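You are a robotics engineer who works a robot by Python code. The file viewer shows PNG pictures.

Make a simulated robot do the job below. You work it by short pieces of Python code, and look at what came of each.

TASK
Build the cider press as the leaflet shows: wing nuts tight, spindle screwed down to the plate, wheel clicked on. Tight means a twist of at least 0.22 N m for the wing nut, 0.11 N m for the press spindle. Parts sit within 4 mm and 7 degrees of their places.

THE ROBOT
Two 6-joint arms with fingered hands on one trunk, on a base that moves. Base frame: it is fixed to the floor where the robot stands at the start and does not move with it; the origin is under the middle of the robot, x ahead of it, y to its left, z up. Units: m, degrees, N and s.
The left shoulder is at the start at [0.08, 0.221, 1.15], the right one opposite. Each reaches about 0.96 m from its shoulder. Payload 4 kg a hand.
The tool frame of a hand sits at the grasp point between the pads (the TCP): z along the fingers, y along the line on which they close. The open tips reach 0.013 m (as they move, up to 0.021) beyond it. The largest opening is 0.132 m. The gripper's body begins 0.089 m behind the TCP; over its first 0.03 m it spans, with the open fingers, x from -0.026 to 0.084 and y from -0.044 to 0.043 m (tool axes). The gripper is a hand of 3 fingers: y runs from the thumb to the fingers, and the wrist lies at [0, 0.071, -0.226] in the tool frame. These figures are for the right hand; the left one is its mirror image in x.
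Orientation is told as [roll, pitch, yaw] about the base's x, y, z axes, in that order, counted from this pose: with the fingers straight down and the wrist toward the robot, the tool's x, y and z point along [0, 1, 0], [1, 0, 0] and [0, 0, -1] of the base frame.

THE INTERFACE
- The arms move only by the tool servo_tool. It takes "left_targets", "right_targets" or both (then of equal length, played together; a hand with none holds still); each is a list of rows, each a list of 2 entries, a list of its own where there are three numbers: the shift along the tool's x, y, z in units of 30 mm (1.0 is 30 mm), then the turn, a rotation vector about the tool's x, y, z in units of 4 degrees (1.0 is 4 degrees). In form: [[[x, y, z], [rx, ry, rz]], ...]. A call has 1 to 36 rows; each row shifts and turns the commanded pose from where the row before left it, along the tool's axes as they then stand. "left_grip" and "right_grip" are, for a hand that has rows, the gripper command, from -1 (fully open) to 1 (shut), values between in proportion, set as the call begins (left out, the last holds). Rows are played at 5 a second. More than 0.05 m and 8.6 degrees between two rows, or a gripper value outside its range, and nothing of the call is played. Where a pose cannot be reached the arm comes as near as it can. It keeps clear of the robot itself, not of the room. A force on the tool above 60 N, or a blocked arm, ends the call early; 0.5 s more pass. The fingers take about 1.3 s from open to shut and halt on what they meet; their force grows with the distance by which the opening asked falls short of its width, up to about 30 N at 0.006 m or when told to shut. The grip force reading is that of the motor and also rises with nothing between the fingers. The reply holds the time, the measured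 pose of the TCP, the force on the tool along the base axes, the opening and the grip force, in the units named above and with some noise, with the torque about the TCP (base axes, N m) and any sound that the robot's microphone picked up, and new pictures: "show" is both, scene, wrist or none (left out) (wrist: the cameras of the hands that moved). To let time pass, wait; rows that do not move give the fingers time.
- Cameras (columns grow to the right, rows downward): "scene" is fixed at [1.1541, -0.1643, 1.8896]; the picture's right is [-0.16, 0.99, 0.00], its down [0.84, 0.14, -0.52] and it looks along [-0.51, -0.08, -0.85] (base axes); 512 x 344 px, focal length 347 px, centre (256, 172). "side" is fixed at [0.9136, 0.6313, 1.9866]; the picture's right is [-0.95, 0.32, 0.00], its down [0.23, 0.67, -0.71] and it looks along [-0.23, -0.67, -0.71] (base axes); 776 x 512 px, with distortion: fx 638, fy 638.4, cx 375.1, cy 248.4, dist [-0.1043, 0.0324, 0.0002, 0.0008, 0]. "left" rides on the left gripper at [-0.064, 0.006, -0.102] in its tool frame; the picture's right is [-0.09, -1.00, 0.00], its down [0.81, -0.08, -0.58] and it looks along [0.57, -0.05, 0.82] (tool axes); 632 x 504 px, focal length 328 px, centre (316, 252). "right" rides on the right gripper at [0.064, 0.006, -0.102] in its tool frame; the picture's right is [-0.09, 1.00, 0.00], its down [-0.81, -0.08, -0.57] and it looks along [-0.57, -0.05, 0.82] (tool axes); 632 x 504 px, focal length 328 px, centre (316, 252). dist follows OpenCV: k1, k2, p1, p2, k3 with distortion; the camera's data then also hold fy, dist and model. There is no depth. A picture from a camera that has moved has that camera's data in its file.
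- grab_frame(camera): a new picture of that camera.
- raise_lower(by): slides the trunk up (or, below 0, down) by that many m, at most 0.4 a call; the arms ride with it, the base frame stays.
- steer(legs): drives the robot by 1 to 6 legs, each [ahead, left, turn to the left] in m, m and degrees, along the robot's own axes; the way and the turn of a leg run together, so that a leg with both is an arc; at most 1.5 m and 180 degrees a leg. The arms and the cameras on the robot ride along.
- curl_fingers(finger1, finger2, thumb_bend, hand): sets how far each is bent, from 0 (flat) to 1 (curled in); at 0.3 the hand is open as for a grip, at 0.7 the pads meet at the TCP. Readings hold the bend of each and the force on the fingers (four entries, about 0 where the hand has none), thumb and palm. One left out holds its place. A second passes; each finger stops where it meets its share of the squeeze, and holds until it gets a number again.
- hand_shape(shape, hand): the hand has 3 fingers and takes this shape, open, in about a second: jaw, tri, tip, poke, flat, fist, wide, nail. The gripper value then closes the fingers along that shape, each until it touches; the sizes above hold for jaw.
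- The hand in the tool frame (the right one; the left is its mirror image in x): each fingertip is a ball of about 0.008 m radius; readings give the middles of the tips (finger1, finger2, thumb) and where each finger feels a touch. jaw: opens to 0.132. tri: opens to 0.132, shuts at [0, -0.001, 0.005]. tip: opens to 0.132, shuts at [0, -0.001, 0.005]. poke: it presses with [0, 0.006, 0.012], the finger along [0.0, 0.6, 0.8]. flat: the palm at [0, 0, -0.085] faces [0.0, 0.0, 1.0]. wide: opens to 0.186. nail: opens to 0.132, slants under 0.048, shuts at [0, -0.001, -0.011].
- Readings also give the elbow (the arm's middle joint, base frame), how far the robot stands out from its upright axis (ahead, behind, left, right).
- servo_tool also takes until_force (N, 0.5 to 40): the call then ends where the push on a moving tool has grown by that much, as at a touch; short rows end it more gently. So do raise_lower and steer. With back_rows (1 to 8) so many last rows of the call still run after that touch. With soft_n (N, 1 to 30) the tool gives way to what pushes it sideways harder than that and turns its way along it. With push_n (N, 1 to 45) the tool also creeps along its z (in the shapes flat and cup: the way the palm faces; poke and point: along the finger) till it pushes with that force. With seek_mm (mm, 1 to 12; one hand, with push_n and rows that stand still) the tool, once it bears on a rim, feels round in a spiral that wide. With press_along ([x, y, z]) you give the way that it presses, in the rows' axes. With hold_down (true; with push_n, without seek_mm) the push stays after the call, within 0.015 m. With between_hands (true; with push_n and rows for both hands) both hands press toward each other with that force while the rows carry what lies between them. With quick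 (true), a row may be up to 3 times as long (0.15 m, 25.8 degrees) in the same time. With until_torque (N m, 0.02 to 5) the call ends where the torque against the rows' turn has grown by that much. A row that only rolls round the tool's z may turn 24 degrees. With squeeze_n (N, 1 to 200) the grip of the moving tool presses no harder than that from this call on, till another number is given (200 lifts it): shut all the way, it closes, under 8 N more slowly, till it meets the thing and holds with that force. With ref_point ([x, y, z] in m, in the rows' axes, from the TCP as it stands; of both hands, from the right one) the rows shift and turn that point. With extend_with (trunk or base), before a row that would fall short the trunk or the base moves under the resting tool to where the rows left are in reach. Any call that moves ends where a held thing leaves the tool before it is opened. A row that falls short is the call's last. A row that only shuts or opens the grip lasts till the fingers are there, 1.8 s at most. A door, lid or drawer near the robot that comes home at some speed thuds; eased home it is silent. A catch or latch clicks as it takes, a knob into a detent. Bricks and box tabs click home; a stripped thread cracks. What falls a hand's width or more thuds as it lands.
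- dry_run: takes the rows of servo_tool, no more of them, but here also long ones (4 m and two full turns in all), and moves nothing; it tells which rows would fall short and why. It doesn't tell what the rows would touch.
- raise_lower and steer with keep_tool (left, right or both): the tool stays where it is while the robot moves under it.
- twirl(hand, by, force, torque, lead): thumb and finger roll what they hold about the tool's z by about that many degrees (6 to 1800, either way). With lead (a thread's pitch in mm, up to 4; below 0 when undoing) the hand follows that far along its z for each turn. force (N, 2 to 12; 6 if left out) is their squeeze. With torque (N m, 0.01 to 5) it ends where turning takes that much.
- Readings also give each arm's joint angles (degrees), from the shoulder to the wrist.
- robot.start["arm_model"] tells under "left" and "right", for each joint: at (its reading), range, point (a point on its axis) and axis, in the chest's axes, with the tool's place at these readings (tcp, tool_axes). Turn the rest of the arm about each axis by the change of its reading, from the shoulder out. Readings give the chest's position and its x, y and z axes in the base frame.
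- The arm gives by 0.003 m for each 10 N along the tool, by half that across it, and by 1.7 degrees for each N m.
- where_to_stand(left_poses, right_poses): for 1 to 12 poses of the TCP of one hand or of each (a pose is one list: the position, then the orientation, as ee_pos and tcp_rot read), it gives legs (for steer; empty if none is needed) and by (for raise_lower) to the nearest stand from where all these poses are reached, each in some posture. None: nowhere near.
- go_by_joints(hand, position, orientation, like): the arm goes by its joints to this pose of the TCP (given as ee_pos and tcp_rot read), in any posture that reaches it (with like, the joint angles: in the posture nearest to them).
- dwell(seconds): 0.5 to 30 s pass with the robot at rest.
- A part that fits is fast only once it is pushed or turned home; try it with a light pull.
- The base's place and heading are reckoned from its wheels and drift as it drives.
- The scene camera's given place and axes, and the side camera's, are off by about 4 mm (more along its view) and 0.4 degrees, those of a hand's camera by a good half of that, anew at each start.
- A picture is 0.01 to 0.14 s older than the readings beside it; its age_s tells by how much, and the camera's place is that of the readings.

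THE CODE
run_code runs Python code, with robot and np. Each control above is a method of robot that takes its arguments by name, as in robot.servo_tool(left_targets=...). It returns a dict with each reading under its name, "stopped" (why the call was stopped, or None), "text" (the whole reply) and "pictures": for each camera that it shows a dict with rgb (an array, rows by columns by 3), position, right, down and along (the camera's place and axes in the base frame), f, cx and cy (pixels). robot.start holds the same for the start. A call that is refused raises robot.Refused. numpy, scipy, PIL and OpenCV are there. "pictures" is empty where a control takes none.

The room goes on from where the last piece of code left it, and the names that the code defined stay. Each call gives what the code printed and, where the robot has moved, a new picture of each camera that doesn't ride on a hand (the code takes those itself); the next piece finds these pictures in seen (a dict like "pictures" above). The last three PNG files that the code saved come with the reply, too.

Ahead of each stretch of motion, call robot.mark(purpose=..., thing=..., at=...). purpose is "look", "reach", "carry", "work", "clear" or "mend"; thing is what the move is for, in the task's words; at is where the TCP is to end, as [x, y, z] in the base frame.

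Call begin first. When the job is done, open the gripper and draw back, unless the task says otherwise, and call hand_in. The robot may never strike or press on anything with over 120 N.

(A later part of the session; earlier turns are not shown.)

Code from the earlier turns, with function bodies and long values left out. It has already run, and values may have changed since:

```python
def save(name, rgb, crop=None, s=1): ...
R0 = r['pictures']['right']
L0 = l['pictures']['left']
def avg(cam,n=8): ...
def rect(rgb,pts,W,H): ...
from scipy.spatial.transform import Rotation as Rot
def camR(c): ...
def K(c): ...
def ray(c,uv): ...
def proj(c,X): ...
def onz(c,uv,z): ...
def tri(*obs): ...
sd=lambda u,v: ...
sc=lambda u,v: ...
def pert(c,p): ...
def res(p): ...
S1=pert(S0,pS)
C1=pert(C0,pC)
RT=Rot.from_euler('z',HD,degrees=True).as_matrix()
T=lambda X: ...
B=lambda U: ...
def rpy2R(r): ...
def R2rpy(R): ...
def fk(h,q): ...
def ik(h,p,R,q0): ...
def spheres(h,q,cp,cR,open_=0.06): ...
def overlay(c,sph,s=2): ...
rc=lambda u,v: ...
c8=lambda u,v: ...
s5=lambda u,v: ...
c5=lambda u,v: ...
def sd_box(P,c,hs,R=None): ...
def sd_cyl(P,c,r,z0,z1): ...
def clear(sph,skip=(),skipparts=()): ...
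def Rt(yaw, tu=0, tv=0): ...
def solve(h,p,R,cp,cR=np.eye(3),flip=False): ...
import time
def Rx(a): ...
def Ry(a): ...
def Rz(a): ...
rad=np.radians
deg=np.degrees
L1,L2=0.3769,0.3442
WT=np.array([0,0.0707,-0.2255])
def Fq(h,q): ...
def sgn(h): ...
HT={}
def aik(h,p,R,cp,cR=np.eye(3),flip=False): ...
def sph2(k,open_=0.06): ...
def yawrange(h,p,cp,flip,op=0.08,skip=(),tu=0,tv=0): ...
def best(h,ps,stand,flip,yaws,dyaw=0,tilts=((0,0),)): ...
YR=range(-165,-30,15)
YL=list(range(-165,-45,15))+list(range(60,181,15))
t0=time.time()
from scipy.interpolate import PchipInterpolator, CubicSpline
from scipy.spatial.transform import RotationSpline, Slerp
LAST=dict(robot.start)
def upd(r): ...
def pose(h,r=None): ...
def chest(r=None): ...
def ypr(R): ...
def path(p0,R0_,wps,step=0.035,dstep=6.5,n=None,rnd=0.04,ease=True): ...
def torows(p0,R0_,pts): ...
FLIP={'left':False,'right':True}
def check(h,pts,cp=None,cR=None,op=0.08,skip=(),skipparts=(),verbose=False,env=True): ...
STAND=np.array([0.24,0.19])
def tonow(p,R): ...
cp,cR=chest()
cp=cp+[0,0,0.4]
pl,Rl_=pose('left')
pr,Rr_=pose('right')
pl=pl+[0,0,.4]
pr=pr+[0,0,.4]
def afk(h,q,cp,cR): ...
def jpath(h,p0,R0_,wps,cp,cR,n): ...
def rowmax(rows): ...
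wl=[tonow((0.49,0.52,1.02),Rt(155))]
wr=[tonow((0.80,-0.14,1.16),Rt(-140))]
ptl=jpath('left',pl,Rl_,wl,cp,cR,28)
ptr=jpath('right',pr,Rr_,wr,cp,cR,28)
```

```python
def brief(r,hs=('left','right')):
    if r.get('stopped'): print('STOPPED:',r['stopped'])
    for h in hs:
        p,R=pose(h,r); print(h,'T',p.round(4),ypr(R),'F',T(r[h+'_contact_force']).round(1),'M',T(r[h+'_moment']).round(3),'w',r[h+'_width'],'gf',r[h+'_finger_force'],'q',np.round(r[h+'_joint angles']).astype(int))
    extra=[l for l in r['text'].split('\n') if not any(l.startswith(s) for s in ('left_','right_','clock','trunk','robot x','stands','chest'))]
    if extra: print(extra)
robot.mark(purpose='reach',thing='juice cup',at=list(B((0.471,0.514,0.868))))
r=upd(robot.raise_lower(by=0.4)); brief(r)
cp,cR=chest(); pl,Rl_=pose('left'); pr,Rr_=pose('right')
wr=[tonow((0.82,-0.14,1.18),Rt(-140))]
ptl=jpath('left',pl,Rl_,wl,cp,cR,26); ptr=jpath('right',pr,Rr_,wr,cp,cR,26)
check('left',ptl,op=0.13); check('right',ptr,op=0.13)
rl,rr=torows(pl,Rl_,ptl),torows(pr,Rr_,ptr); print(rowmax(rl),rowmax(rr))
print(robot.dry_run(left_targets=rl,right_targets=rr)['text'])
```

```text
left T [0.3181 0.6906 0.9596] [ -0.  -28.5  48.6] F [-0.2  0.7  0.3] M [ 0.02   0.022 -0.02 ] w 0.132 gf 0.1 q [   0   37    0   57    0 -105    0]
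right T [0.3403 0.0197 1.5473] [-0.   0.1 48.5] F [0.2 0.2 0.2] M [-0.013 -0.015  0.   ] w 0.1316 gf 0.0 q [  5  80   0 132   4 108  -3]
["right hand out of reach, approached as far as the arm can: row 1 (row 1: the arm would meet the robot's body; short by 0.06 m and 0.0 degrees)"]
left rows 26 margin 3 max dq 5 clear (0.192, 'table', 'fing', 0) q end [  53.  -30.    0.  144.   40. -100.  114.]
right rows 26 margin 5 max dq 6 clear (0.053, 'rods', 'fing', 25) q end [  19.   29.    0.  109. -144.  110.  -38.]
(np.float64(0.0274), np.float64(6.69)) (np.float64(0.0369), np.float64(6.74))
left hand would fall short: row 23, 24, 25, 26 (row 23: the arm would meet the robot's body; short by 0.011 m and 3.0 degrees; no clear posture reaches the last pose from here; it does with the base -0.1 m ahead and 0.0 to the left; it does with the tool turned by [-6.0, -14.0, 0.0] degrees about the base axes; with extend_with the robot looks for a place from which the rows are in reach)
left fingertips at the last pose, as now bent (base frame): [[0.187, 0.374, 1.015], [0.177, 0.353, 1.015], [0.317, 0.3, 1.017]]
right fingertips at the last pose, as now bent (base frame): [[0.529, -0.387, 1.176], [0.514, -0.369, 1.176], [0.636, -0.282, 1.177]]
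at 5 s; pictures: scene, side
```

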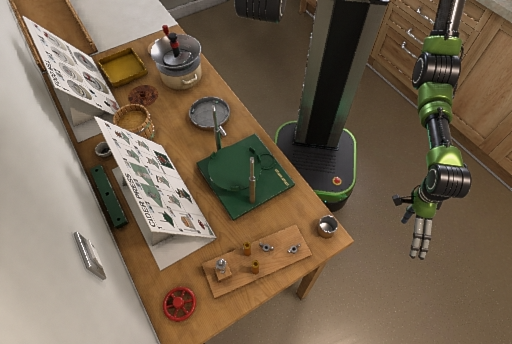

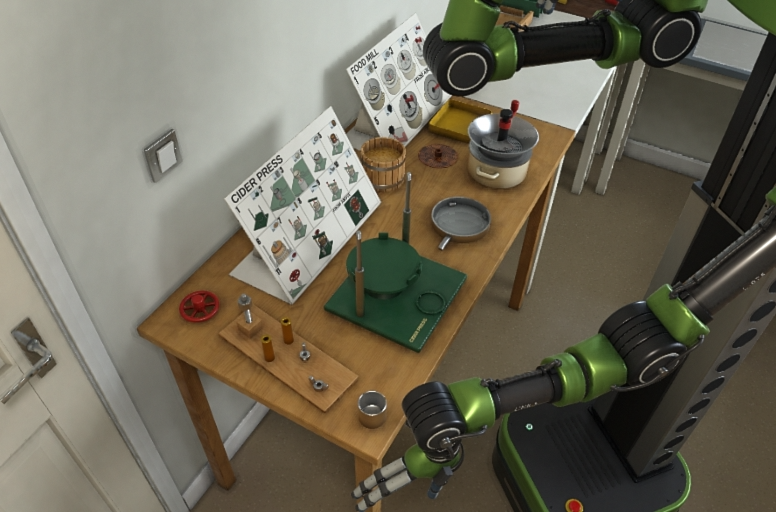

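```python
print(LAST['chest position'],LAST['trunk travel left (down, up)'],LAST['chest axes'])
def best(h,ps,stand,flip,yaws,dyaw=0,tilts=((0,0),)):
    bu,bv,hd=stand; cR=Rz(rad(hd)); b=(-99,None)
    for yaw in yaws:
      for tu,tv in tilts:
        ms=[];zs=[]
        for i,(p,op,sk) in enumerate(ps):
            mm=(-99,0)
            for bz in (1.2,1.25,1.3,1.37,1.44,1.51,1.58):
                k=aik(h,p,Rt(yaw+(dyaw if i else 0),tu,tv),np.array([bu,bv,bz]),cR,flip)
                if k and k['m']>mm[0] and k['m']>0:
                    if clear(sph2(k,op),skip=sk,skipparts=('fing',))[0]>0.008: mm=(k['m'],bz)
            ms.append(mm[0]);zs.append(mm[1])
            if mm[0]<0: break
        if min(ms)>b[0]: b=(round(min(ms)),yaw,tu,tv,zs)
    return b
for stand in [(0.18,0.19,0),(0.16,0.17,0),(0.18,0.15,0),(0.19,0.21,0)]:
    print(stand)
    print('  cup',best('left',[((0.471,0.514,0.868),0.08,()),((0.496,0.2046,0.89),0.07,())],stand,False,[-105,-90,-75,75,90,105]),
     'str',best('right',[((0.967,-0.157,0.855),0.08,())],stand,True,YR),best('right',[((0.496,0.2046,0.91),0.07,())],stand,True,YR),
     'pan',best('right',[((0.557,-0.107,0.85),0.18,()),((0.621,0.203,0.945),0.17,('ped',))],stand,True,YR,90))
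    print('  bask',best('right',[((0.831,-0.163,0.92),0.135,('basket',))],stand,True,YR),best('right',[((0.621,0.203,1.07),0.13,())],stand,True,YR),
     'plate',best('right',[((0.56,-0.6,0.86),0.05,())],stand,True,list(YR)+[-180,165]),
     'beam',best('right',[((1.013,-0.008,0.848),0.05,('basket',)),((0.621,0.173,1.14),0.04,('rods',))],stand,True,[180],0,[(35,-10),(40,-10),(45,-10)]))
    print('  rodL',best('left',[((0.621,0.311,1.18),0.03,('rods',))],stand,False,YL),'top',best('left',[((0.621,0.203,1.21),0.03,())],stand,False,YL),
     'spin',best('left',[((0.816,0.465,0.945),0.05,('spindle',))],stand,False,YL),'wheel',best('left',[((0.968,0.47,0.86),0.05,('spindle',))],stand,False,YL))
STAND=np.array([0.18,0.19])
for yaw in (100,120,140):
    wl=[tonow((0.49,0.51,0.98),Rt(yaw))]
    ptl=jpath('left',pl,Rl_,wl,cp,cR,26); check('left',ptl,op=0.13)
    print(robot.dry_run(left_targets=torows(pl,Rl_,ptl))['text'][:200])
```

```text
[0.0061, 0.0003, 1.488] [-0.743, 0.097] [[1.0, 0.0, -0.0035], [0.0, 1.0, 0.0002], [0.0035, -0.0002, 1.0]]
(0.18, 0.19, 0)
  cup (19, 105, 0, 0, [1.58, 1.58]) str (19, -135, 0, 0, [1.25]) (24, -60, 0, 0, [1.58]) pan (22, -150, 0, 0, [1.58, 1.58])
  bask (24, -120, 0, 0, [1.51]) (20, -90, 0, 0, [1.58]) plate (24, -165, 0, 0, [1.37]) beam (16, 180, 45, -10, [1.2, 1.58])
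  rodL (15, 135, 0, 0, [1.58]) top (14, 180, 0, 0, [1.58]) spin (48, -135, 0, 0, [1.58]) wheel (33, 135, 0, 0, [1.25])
(0.16, 0.17, 0)
  cup (19, 105, 0, 0, [1.58, 1.58]) str (18, -135, 0, 0, [1.2]) (24, -60, 0, 0, [1.58]) pan (22, -150, 0, 0, [1.58, 1.58])
  bask (24, -120, 0, 0, [1.51]) (19, -90, 0, 0, [1.58]) plate (24, -165, 0, 0, [1.37]) beam (6, 180, 45, -10, [1.2, 1.58])
  rodL (17, 135, 0, 0, [1.58]) top (13, 180, 0, 0, [1.58]) spin (44, 150, 0, 0, [1.58]) wheel (32, 150, 0, 0, [1.2])
(0.18, 0.15, 0)
  cup (15, 105, 0, 0, [1.58, 1.58]) str (19, -135, 0, 0, [1.3]) (24, -60, 0, 0, [1.58]) pan (21, -150, 0, 0, [1.58, 1.58])
  bask (25, -135, 0, 0, [1.58]) (18, -75, 0, 0, [1.58]) plate (24, -165, 0, 0, [1.44]) beam (8, 180, 45, -10, [1.2, 1.58])
  rodL (15, 135, 0, 0, [1.58]) top (12, 180, 0, 0, [1.58]) spin (48, 150, 0, 0, [1.58]) wheel (35, 150, 0, 0, [1.25])
(0.19, 0.21, 0)
  cup (21, 105, 0, 0, [1.58, 1.58]) str (19, -135, 0, 0, [1.25]) (24, -60, 0, 0, [1.58]) pan (20, -150, 0, 0, [1.58, 1.58])
  bask (26, -135, 0, 0, [1.58]) (21, -90, 0, 0, [1.58]) plate (22, -180, 0, 0, [1.37]) beam (20, 180, 45, -10, [1.2, 1.58])
  rodL (15, -165, 0, 0, [1.58]) top (14, 120, 0, 0, [1.58]) spin (51, 135, 0, 0, [1.58]) wheel (37, 135, 0, 0, [1.25])
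left rows 26 margin -9 max dq 3 clear (0.189, 'table', 'fing', 0) q end [  38.  -15.    0.  126.   43. -124.   83.]
left hand would fall short: row 16, 17, 18, 19, 21, 22, 23, 24, 26 (row 16: joint 5 at its end (1 is at the shoulder); short by 0.021 m and 4.0 degrees; no clear posture reaches the last pose from her
left rows 26 margin 3 max dq 4 clear (0.189, 'table', 'fing', 0) q end [  40.  -19.    0.  129.   43. -112.   97.]
every row is in reach
left fingertips at the last pose, as now bent (base frame): [[0.283, 0.392, 0.975], [0.262, 0.38, 0.975], [0.346, 0.257, 0.976]]
left rows 26 margin 11 max dq 4 clear (0.189, 'table', 'fing', 0) q end [ 40. -23.   0. 132.  40. -98. 111.]
every row is in reach
left fingertips at the last pose, as now bent (base frame): [[0.26, 0.379, 0.976], [0.244, 0.361, 0.976], [0.366, 0.274, 0.977]]
at 5 s; pictures: scene, side
```

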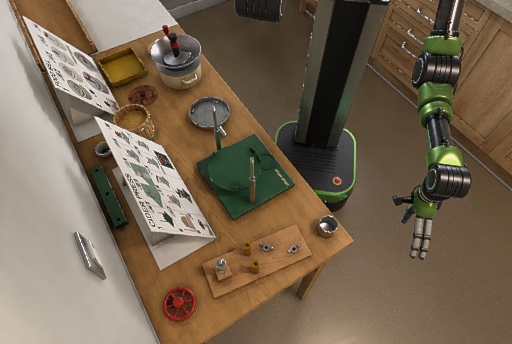

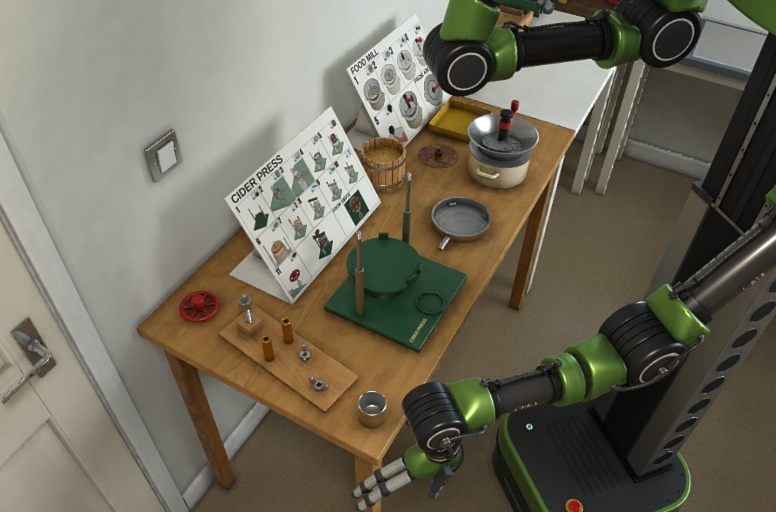

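```python
STAND=np.array([0.19,0.20])
wl=[tonow((0.49,0.51,0.985),Rt(140))]; wr=[tonow((0.83,-0.13,1.175),Rt(-148))]
ptl=jpath('left',pl,Rl_,wl,cp,cR,26); ptr=jpath('right',pr,Rr_,wr,cp,cR,26)
check('left',ptl,op=0.13); check('right',ptr,op=0.13)
rl,rr=torows(pl,Rl_,ptl),torows(pr,Rr_,ptr); print(rowmax(rl),rowmax(rr))
d=robot.dry_run(left_targets=rl,right_targets=rr)['text']; print(d)
for f in np.linspace(0,1,6):
    c2=np.r_[STAND*f,cp[2]]; cR2=Rz(rad(48.5*(1-f)))
    print(round(f,1),[clear(sph2(aik(h,*afk(h,aik(h,*pt[-1],cp,cR,FLIP[h])['q'],c2,cR2),c2,cR2,FLIP[h]),0.13)) for h,pt in (('left',ptl),('right',ptr))])
if 'fall short' not in d:
    r=upd(robot.servo_tool(left_targets=rl,right_targets=rr,left_grip=-0.3,right_grip=-0.3)); brief(r)
    print(ptl[-1][0],ypr(ptl[-1][1]),ptr[-1][0],ypr(ptr[-1][1]))
    print(r['text'])
```

```text
left rows 26 margin 11 max dq 4 clear (0.189, 'table', 'fing', 0) q end [ 39. -25.   0. 134.  40. -98. 111.]
right rows 26 margin 7 max dq 6 clear (0.07, 'rods', 'fing', 25) q end [  16.   34.    0.   98. -151.  102.  -34.]
(np.float64(0.0216), np.float64(6.01)) (np.float64(0.0408), np.float64(7.2))
left hand would fall short: row 26 (row 26: the arm would meet the robot's body; short by 0.008 m and 2.0 degrees; the last pose is in reach with the trunk moved by -0.05 m; with extend_with the robot looks for a place from which the rows are in reach)
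left fingertips at the last pose, as now bent (base frame): [[0.25, 0.369, 0.98], [0.235, 0.351, 0.98], [0.356, 0.264, 0.981]]
right fingertips at the last pose, as now bent (base frame): [[0.581, -0.38, 1.171], [0.569, -0.36, 1.171], [0.701, -0.291, 1.172]]
0.0 [(0.419, 'table', 'fing'), (0.069, 'rods', 'fing')]
0.2 [(0.318, 'table', 'fing'), (0.087, 'rods', 'fing')]
0.4 [(0.231, 'table', 'fing'), (0.106, 'rods', 'fore')]
0.6 [(0.172, 'table', 'fing'), (0.086, 'leaf', 'fing')]
0.8 [(0.162, 'table', 'fing'), (0.074, 'leaf', 'fing')]
1.0 [(0.153, 'rods', 'fing'), (0.077, 'leaf', 'fing')]
at 5 s; pictures: scene, side
```

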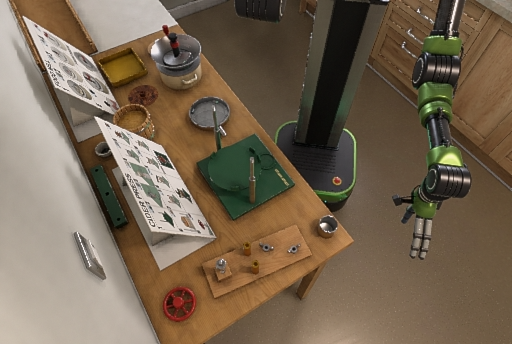

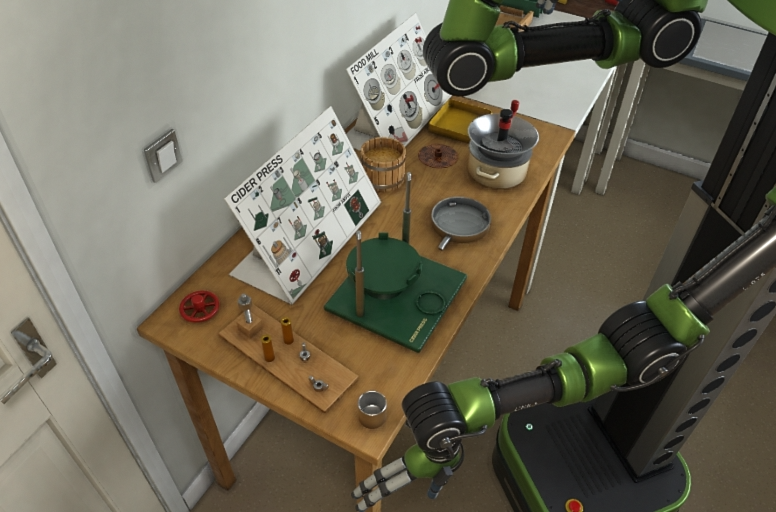

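```python
def dry(h,pts,p0=None,R0_=None):
    if p0 is None: p0,R0_=pose(h)
    t=robot.dry_run(**{h+'_targets':torows(p0,R0_,pts)})['text'].split('\n')[0]
    return t[:170]
for S_ in ([0.18,0.19],[0.175,0.2],[0.18,0.21]):
  STAND=np.array(S_)
  for yaw in (115,130):
    a=tonow((0.49,0.51,0.98),Rt(135))
    pts=jpath('left',pl,Rl_,[a],cp,cR,12)
    p2=path(*a,[tonow((0.471,0.514,0.93),Rt(yaw)),tonow((0.471,0.514,0.868),Rt(yaw)),tonow((0.471,0.5,0.94),Rt(yaw)),tonow((0.496,0.2046,0.95),Rt(100)),tonow((0.496,0.2046,0.89),Rt(100))],n=22)
    check('left',p2,env=False); print(S_,yaw,dry('left',pts+p2))
```

```text
left rows 22 margin 7 max dq 8 clear (9,) q end [-32. -19.   0. 114.  31. -69. 127.]
[0.18, 0.19] 115 left hand would fall short: row 22, 23, 24, 25, 26, 27, 28, 29, 30, 31, 32, 33, 34 (row 22: the arm would meet the robot's body; short by 0.017 m and 1.0 degrees; another
left rows 22 margin 14 max dq 8 clear (9,) q end [-32. -19.   0. 114.  31. -69. 127.]
[0.18, 0.19] 130 left hand would fall short: row 15, 16, 17, 18, 19, 20, 21, 22, 23, 24, 25, 26, 27, 28, 29, 30, 31, 32, 33, 34 (row 15: the arm would meet the robot's body; short by 0.01
left rows 22 margin 9 max dq 8 clear (9,) q end [-33. -17.   0. 113.  30. -69. 129.]
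[0.175, 0.2] 115 left hand would fall short: row 22, 23, 24, 25, 26, 27, 28, 29, 30, 31, 32, 33, 34 (row 22: the arm would meet the robot's body; short by 0.02 m and 1.0 degrees; another 
left rows 22 margin 15 max dq 7 clear (9,) q end [-33. -17.   0. 113.  30. -69. 129.]
[0.175, 0.2] 130 left hand would fall short: row 15, 16, 17, 18, 19, 20, 21, 22, 23, 24, 25, 26, 27, 28, 29, 30, 31, 32, 33, 34 (row 15: the arm would meet the robot's body; short by 0.02
left rows 22 margin 10 max dq 8 clear (9,) q end [-35. -17.   0. 113.  29. -68. 131.]
[0.18, 0.21] 115 left hand would fall short: row 20, 21, 22, 23, 24, 25, 26, 27, 28, 29, 30, 31, 32, 33, 34 (row 20: the arm would meet the robot's body; short by 0.012 m and 0.0 degrees;
left rows 22 margin 16 max dq 8 clear (9,) q end [-35. -17.   0. 113.  29. -68. 131.]
[0.18, 0.21] 130 left hand would fall short: row 13, 14, 15, 16, 17, 18, 19, 20, 21, 22, 23, 24, 25, 26, 27, 28, 29, 30, 31, 32, 33, 34 (row 13: the arm would meet the robot's body; short
at 5 s; pictures: scene, side
```

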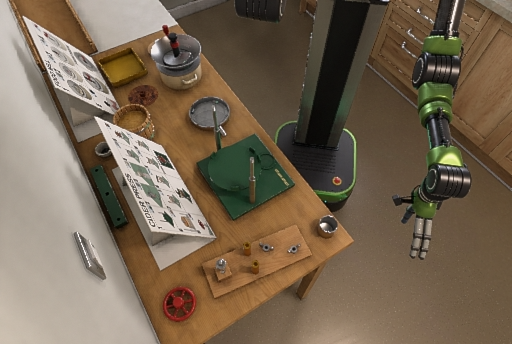

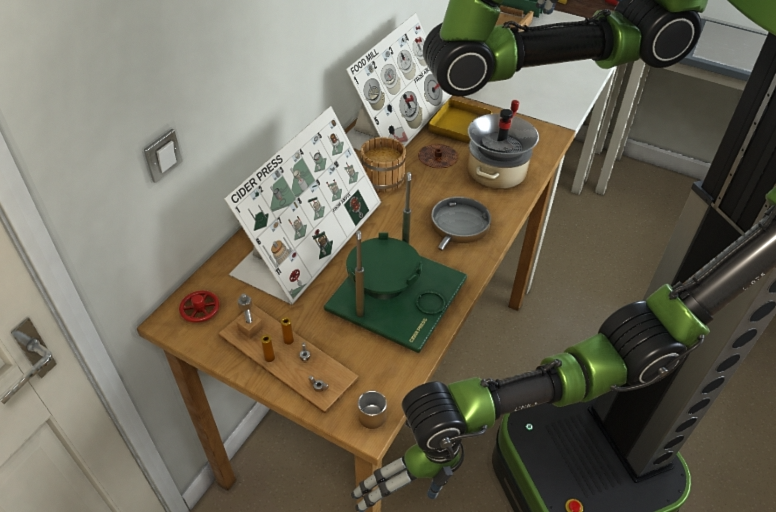

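```python
for q1 in (-60,-35,0,35):
    s=''
    for q2 in (-10,-15,-20,-23,-26,-32):
        pts=jpath('left',pl,Rl_,[[q1,20,0,100,30,-80,110],[q1,q2,0,120,35,-80,110]],cp,cR,20)
        t=dry('left',pts); s+=f' {q2}:'+('ok' if 'every' in t else t[22:60])
    print(q1,s)
for q3 in (130,135,140,144):
    for q2 in (-10,10):
        pts=jpath('left',pl,Rl_,[[-20,20,0,100,30,-80,110],[-20,q2,0,q3,35,-95,120]],cp,cR,20)
        print(q2,q3,dry('left',pts)[:100])
```

```text
-60  -10:ok -15:ok -20:ok -23:ok -26:ok -32:ok
-35  -10:ok -15:ok -20:ok -23:ok -26:ok -32:ok
0  -10:ok -15:ok -20:ok -23:ok -26:ok -32:ok
35  -10:ok -15:ok -20:ok -23:ok -26:hort: row 20 (row 20: the arm would me -32:hort: row 19, 20 (row 19: the arm woul
-10 130 every row is in reach
10 130 every row is in reach
-10 135 every row is in reach
10 135 every row is in reach
-10 140 every row is in reach
10 140 every row is in reach
-10 144 every row is in reach
10 144 every row is in reach
at 5 s; pictures: scene, side
```

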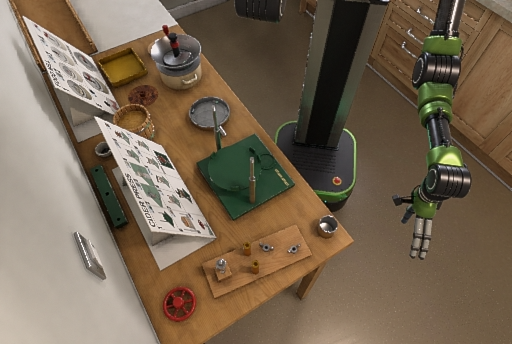

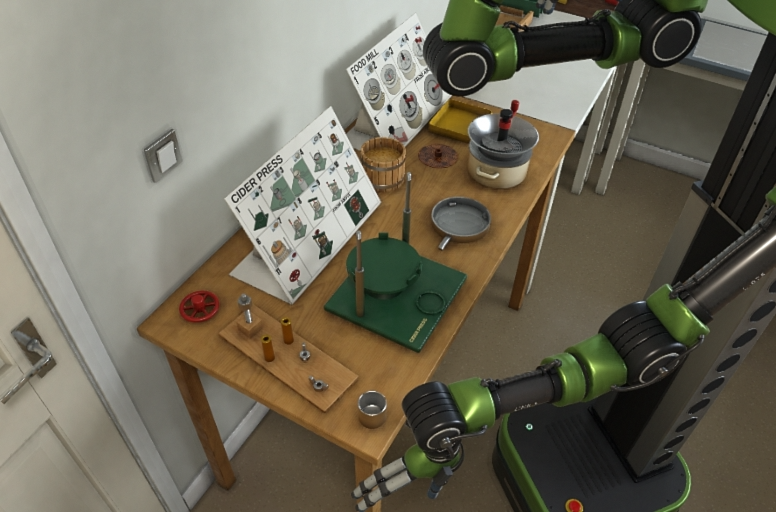

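```python
STAND=np.array([0.18,0.19])
a=tonow((0.495,0.505,0.975),Rt(130))
pts=jpath('left',pl,Rl_,[a],cp,cR,12)
W=[((0.471,0.514,0.92),Rt(115)),((0.471,0.514,0.868),Rt(115)),((0.475,0.514,0.91),Rt(115)),((0.52,0.47,0.94),Rt(108)),((0.512,0.33,0.94),Rt(98)),((0.49,0.2046,0.945),Rt(98)),((0.496,0.2046,0.89),Rt(98))]
p2=path(*a,[tonow(*w) for w in W],n=24)
print(dry('left',pts+p2))
check('left',path((0.495,0.505,0.975),Rt(130),W,n=24),np.r_[STAND,1.488]+[0.006,0,0],np.eye(3),verbose=True)
```

```text
every row is in reach
0 [0.491 0.507 0.966] [  39.  -21.    0.  128.   42. -105.  100.] 10 (0.142, 'table', 'fing')
1 [0.483 0.509 0.949] [  41.  -21.    0.  126.   42. -106.   94.] 9 (0.125, 'table', 'fing')
2 [0.477 0.512 0.93 ] [  42.  -21.    0.  123.   41. -107.   88.] 8 (0.106, 'table', 'fing')
3 [0.473 0.513 0.909] [  43.  -21.    0.  119.   40. -107.   83.] 8 (0.085, 'table', 'fing')
4 [0.472 0.514 0.894] [  43.  -21.    0.  117.   39. -106.   80.] 9 (0.07, 'table', 'fing')
5 [0.473 0.514 0.891] [  43.  -21.    0.  116.   39. -105.   79.] 10 (0.067, 'table', 'fing')
6 [0.478 0.51  0.898] [  41.  -21.    0.  117.   40. -106.   81.] 9 (0.074, 'table', 'fing')
7 [0.487 0.502 0.913] [  38.  -20.    0.  119.   40. -107.   84.] 8 (0.089, 'table', 'fing')
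8 [0.5   0.489 0.926] [  34.  -19.    0.  120.   41. -107.   88.] 8 (0.102, 'table', 'fing')
9 [0.51  0.47  0.934] [  29.  -19.    0.  121.   41. -106.   90.] 9 (0.11, 'table', 'fing')
10 [0.516 0.449 0.939] [  24.  -19.    0.  122.   41. -105.   93.] 10 (0.109, 'rods', 'fing')
11 [0.517 0.425 0.94 ] [  19.  -20.    0.  123.   41. -103.   96.] 12 (0.093, 'rods', 'fing')
12 [0.516 0.4   0.94 ] [  14.  -21.    0.  124.   41. -101.   98.] 14 (0.083, 'rods', 'fing')
13 [0.515 0.375 0.94 ] [  8. -21.   0. 124.  40. -98. 101.] 17 (0.064, 'rods', 'cam')
14 [0.513 0.35  0.94 ] [  2. -22.   0. 125.  40. -95. 104.] 20 (0.043, 'rods', 'cam')
15 [0.51  0.325 0.941] [ -4. -22.   0. 125.  39. -92. 108.] 22 (0.026, 'rods', 'cam')
16 [0.507 0.301 0.941] [-10. -22.   0. 125.  38. -89. 112.] 22 (0.021, 'rods', 'cam')
17 [0.503 0.276 0.942] [-16. -22.   0. 125.  36. -86. 117.] 22 (0.022, 'ped', 'fing')
18 [0.498 0.251 0.943] [-22. -21.   0. 125.  34. -83. 122.] 22 (0.023, 'ped', 'fing')
19 [0.495 0.229 0.941] [-27. -20.   0. 124.  32. -80. 126.] 23 (0.028, 'ped', 'fing')
20 [0.493 0.214 0.932] [-30. -19.   0. 122.  31. -77. 128.] 25 (0.033, 'ped', 'fing')
21 [0.493 0.205 0.917] [-32. -19.   0. 119.  31. -74. 128.] 28 (0.036, 'ped', 'fing')
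22 [0.495 0.205 0.899] [-31. -19.   0. 115.  32. -72. 126.] 32 (0.033, 'ped', 'fing')
23 [0.496 0.205 0.89 ] [-31. -18.   0. 114.  32. -71. 125.] 33 (0.032, 'ped', 'fing')
left rows 24 margin 8 max dq 7 clear (0.021, 'rods', 'cam', 16) q end [-31. -18.   0. 114.  32. -71. 125.]
at 5 s; pictures: scene, side
```

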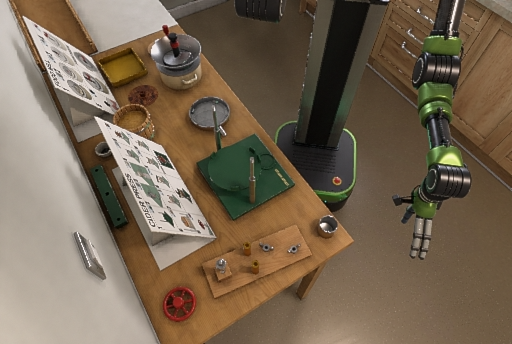

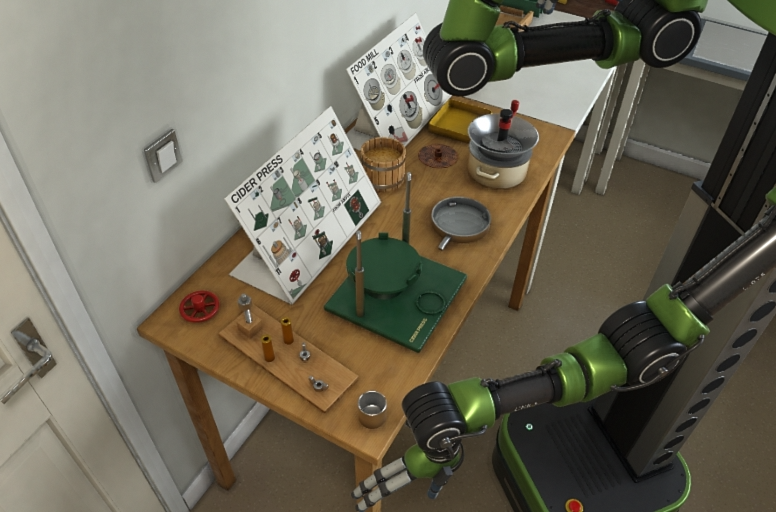

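```python
STAND=np.array([0.175,0.19])
wl=[tonow((0.495,0.505,0.975),Rt(130))]; wr=[tonow((0.82,-0.13,1.175),Rt(-148))]
ptl=jpath('left',pl,Rl_,wl,cp,cR,26); ptr=jpath('right',pr,Rr_,wr,cp,cR,26)
check('left',ptl,op=0.13); check('right',ptr,op=0.13)
rl,rr=torows(pl,Rl_,ptl),torows(pr,Rr_,ptr); print(rowmax(rl),rowmax(rr))
d=robot.dry_run(left_targets=rl,right_targets=rr)['text']; print(d)
if 'fall short' not in d:
    r=upd(robot.servo_tool(left_targets=rl,right_targets=rr,left_grip=-0.3,right_grip=-0.3)); brief(r)
    print(ptl[-1][0],ypr(ptl[-1][1]),ptr[-1][0],ypr(ptr[-1][1]))
    print(r['text'])
```

```text
left rows 26 margin 11 max dq 4 clear (0.189, 'table', 'fing', 0) q end [  37.  -20.    0.  129.   41. -103.  105.]
right rows 26 margin 7 max dq 6 clear (0.07, 'rods', 'fing', 25) q end [  15.   34.    0.   98. -151.  101.  -34.]
(np.float64(0.0204), np.float64(5.68)) (np.float64(0.0407), np.float64(7.21))
every row is in reach
left fingertips at the last pose, as now bent (base frame): [[0.281, 0.382, 0.971], [0.263, 0.366, 0.97], [0.367, 0.26, 0.972]]
right fingertips at the last pose, as now bent (base frame): [[0.587, -0.37, 1.171], [0.574, -0.35, 1.171], [0.707, -0.281, 1.172]]
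left T [-0.0266  0.4494  0.9746] [  0.1   0.  178.3] F [-0.5  1.1  0.7] M [0.   0.   0.03] w 0.086 gf 0.1 q [  38  -20    0  129   42 -104  104]
right T [0.6678 0.2698 1.1761] [ -0.1   0.2 -99.5] F [-0.6 -0.2 -0.3] M [0.014 0.001 0.01 ] w 0.0859 gf 0.1 q [  15   34    0   98 -151  101  -34]
["left joints allow a turn about the tool's z of: [10.0, -20.0]", "right joints allow a turn about the tool's z of: [20.0, -30.0]"]
[-0.0239  0.4484  0.975 ] [  0.    0.  178.5] [0.6671 0.271  1.175 ] [  0.    0.  -99.5]
clock: 11.1
left_ee_pos: [0.319, 0.3177, 0.9746]
left_tcp_rot: [0.1, 0.0, 129.8]
left_contact_force: [0.5, 1.1, 0.7]
left_moment: [0.0, 0.0, 0.03]
left_width: 0.086
left_finger_force: 0.1
left_shape: jaw
left_bend: [0.44, 0.44, 0.44]
left_finger forces: [0.1, 0.0, 0.1, 0.0, 0.0, 0.0]
left_fingertips: [[-0.0117, 0.0504, 0.0063], [0.0123, 0.05, 0.0054], [0.0002, -0.0515, 0.0032]]
left_joint angles: [38.1, -19.6, 0.0, 129.1, 41.5, -103.8, 104.0]
left_elbow: [0.0093, 0.1663, 1.1235]
right_ee_pos: [0.6446, -0.3214, 1.1761]
right_tcp_rot: [-0.1, 0.2, -148.0]
right_contact_force: [-0.5, 0.3, -0.3]
right_moment: [0.01, -0.01, 0.01]
right_width: 0.0859
right_finger_force: 0.1
right_shape: jaw
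right_bend: [0.44, 0.44, 0.44]
right_finger forces: [0.0, 0.1, 0.0, 0.0, 0.1, 0.0]
right_fingertips: [[0.0108, 0.0512, 0.0049], [-0.0116, 0.0511, 0.0046], [0.0, -0.0524, 0.0039]]
right_joint angles: [15.4, 34.2, 0.0, 98.2, -151.0, 101.2, -33.7]
right_elbow: [0.312, -0.2839, 1.199]
left joints allow a turn about the tool's z of: [10.0, -20.0]
right joints allow a turn about the tool's z of: [20.0, -30.0]
trunk travel left (down, up): [-0.743, 0.097]
robot x, y, heading: [-0.001, -0.0006, 0.1]
stands out: [0.715, 0.29, 0.437, 0.414]
chest position: [0.0027, 0.0001, 1.4881]
chest axes: [[1.0, 0.0, -0.0021], [0.0, 1.0, 0.0003], [0.0021, -0.0003, 1.0]]
at 11 s; pictures: scene, side
```

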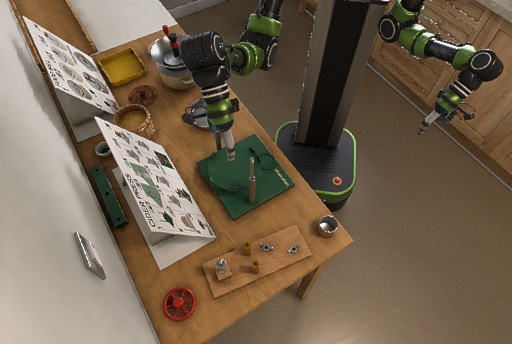

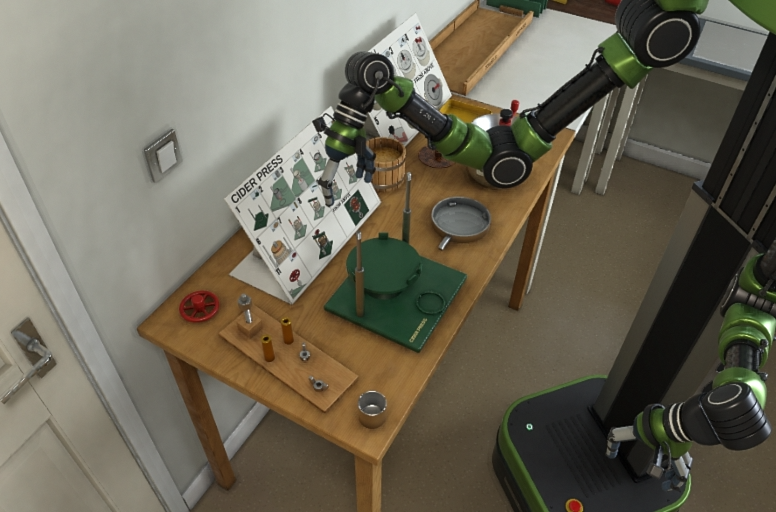

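```python
VIEWS={}
def shot(cam,name,n=6):
    fr=[robot.grab_frame(camera=cam)['pictures'][cam] for i in range(n)]
    d=dict(fr[-1]); d['rgb']=np.mean([f['rgb'].astype(float) for f in fr],0)
    for k in ('position','right','down','along'): d[k]=RT.T@np.mean([f[k] for f in fr],0)
    d['sd']=np.std([f['position'] for f in fr],0); d['cam']=cam
    VIEWS[name]=d; return d
v=shot('right','r_pre'); print(v['sd']); save('a.png',v['rgb'],s=2)
Spre=avg('side',6); Cpre=avg('scene',6); PRE=dict(LAST)
th=rad(-48.6); tgt=B(np.r_[STAND,0])[:2]-np.array(LAST['robot x, y, heading'][:2])
V=np.array([[np.sin(th),-(1-np.cos(th))],[1-np.cos(th),np.sin(th)]])/th
leg=np.linalg.solve(V,tgt); print(leg)
r=upd(robot.steer(legs=[[float(leg[0]),float(leg[1]),-48.6]])); brief(r); print(r['robot x, y, heading'],chest())
```

```text
[0. 0. 0.]
[0.2455 0.1057]
left T [0.494  0.5054 0.976 ] [  0.    0.  129.7] F [ 0.  -0.3  0.6] M [ 0.049  0.01  -0.02 ] w 0.086 gf 0.1 q [  38  -20    0  129   42 -104  104]
right T [ 0.8162 -0.1328  1.1768] [  -0.1    0.1 -148. ] F [0.8 0.1 0.7] M [0.028 0.002 0.02 ] w 0.0859 gf 0.0 q [  15   34    0   98 -151  101  -34]
[0.2571, -0.0073, -48.6] (array([0.1756, 0.1898, 1.4884]), array([[ 1.    ,  0.001 ,  0.0008],
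       [-0.001 ,  1.    , -0.0005],
       [-0.0008,  0.0005,  1.    ]]))
at 14 s; pictures: scene, side, a.png
```

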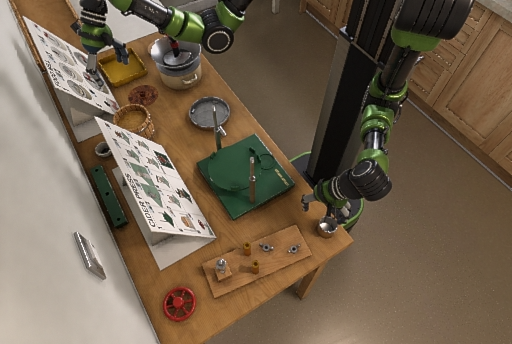

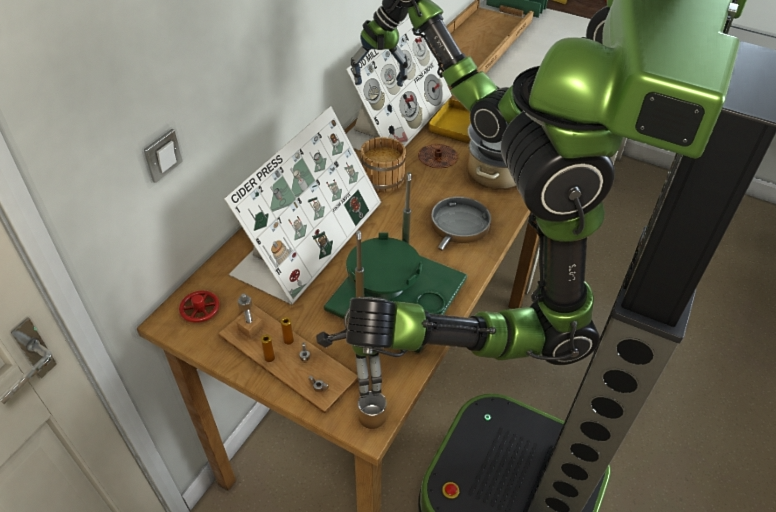

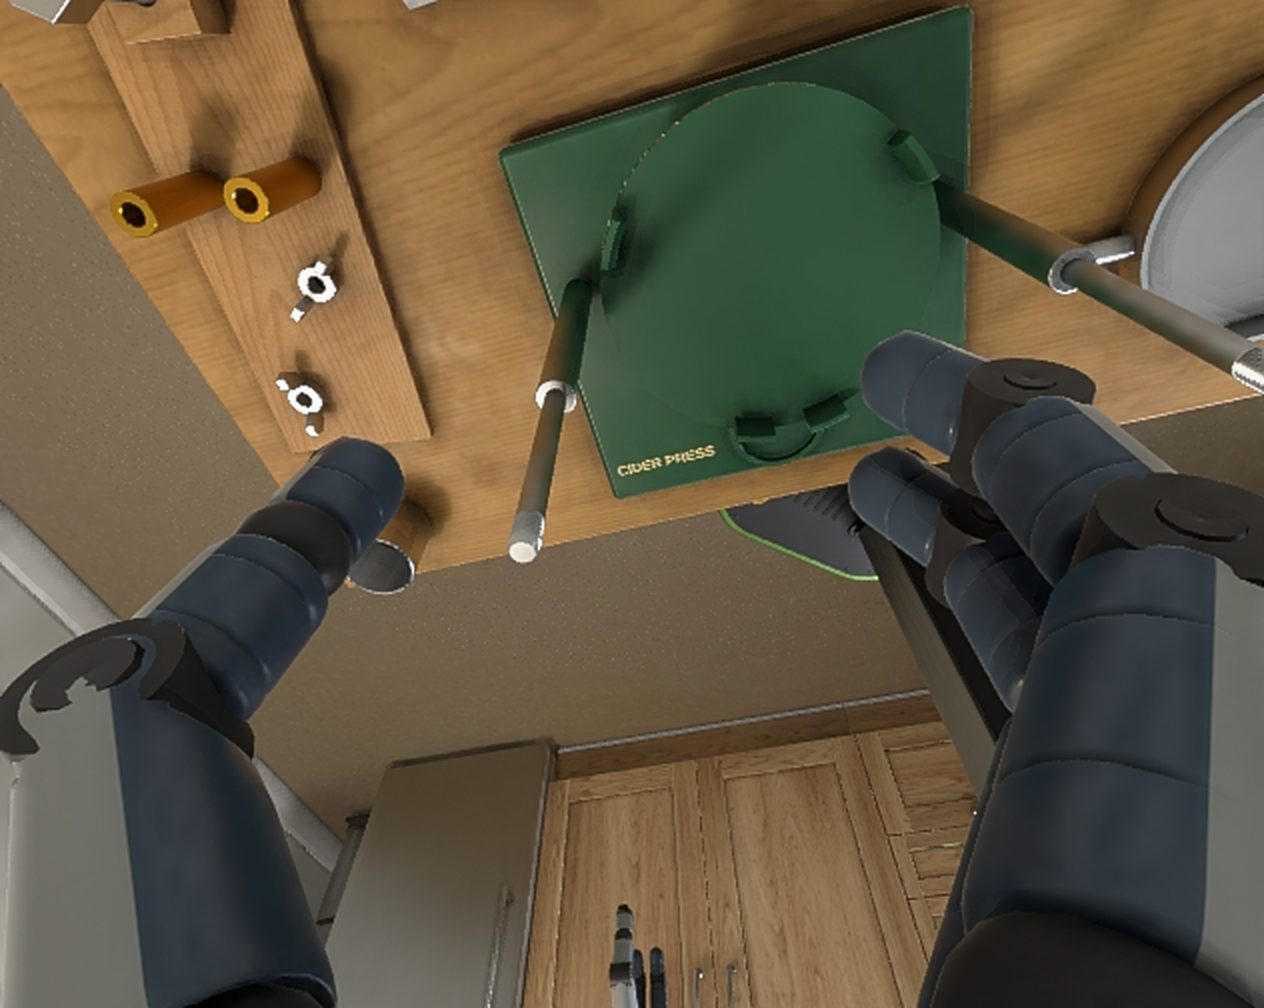

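```python
def toT(c):
    d=dict(c)
    for k in ('position','right','down','along'): d[k]=RT.T@np.array(c[k])
    return d
ST,CT=toT(S1),toT(C1)
def shot(cam,name,n=4):
    fr=[robot.grab_frame(camera=cam)['pictures'][cam] for i in range(n)]
    d=dict(fr[-1]); d['rgb']=np.mean([f['rgb'].astype(float) for f in fr],0)
    for k in ('position','right','down','along'): d[k]=RT.T@np.mean([f[k] for f in fr],0)
    d['sd']=np.std([f['position'] for f in fr],0); d['cam']=cam
    if cam in('left','right'): d['tcp']=pose(cam); d['tips']=np.array(LAST[cam+'_fingertips'])
    VIEWS[name]=d; return d
for cam,nm in (('left','l1'),('right','r1')):
    v=shot(cam,nm); save(nm+'.png',v['rgb'],s=2); p,R=v['tcp']
    print(v['sd'],R.T@(v['position']-p),(camR(v)@R).round(4).tolist())
for nm,v,h in (('R0',R0,'right'),('L0',L0,'left')):
    p,R=pose(h,robot.start); v=toT(v); print(R.T@(v['position']-p),(camR(v)@R).round(4).tolist())
```

```text
[0. 0. 0.] [-0.0638  0.0074 -0.1018] [[-0.0924, -0.9957, -0.0027], [0.8141, -0.074, -0.5759], [0.5733, -0.0554, 0.8175]]
[0. 0. 0.] [ 0.0635  0.0055 -0.1011] [[-0.0928, 0.9957, 0.0007], [-0.8142, -0.0754, -0.5757], [-0.5732, -0.054, 0.8177]]
[ 0.0642  0.0073 -0.1022] [[-0.0918, 0.9958, -0.0017], [-0.8149, -0.0761, -0.5746], [-0.5723, -0.0514, 0.8184]]
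[-0.0636  0.0052 -0.1052] [[-0.095, -0.9955, 0.001], [0.8137, -0.0782, -0.576], [0.5735, -0.0539, 0.8174]]
at 14 s; pictures: l1.png, r1.png
```

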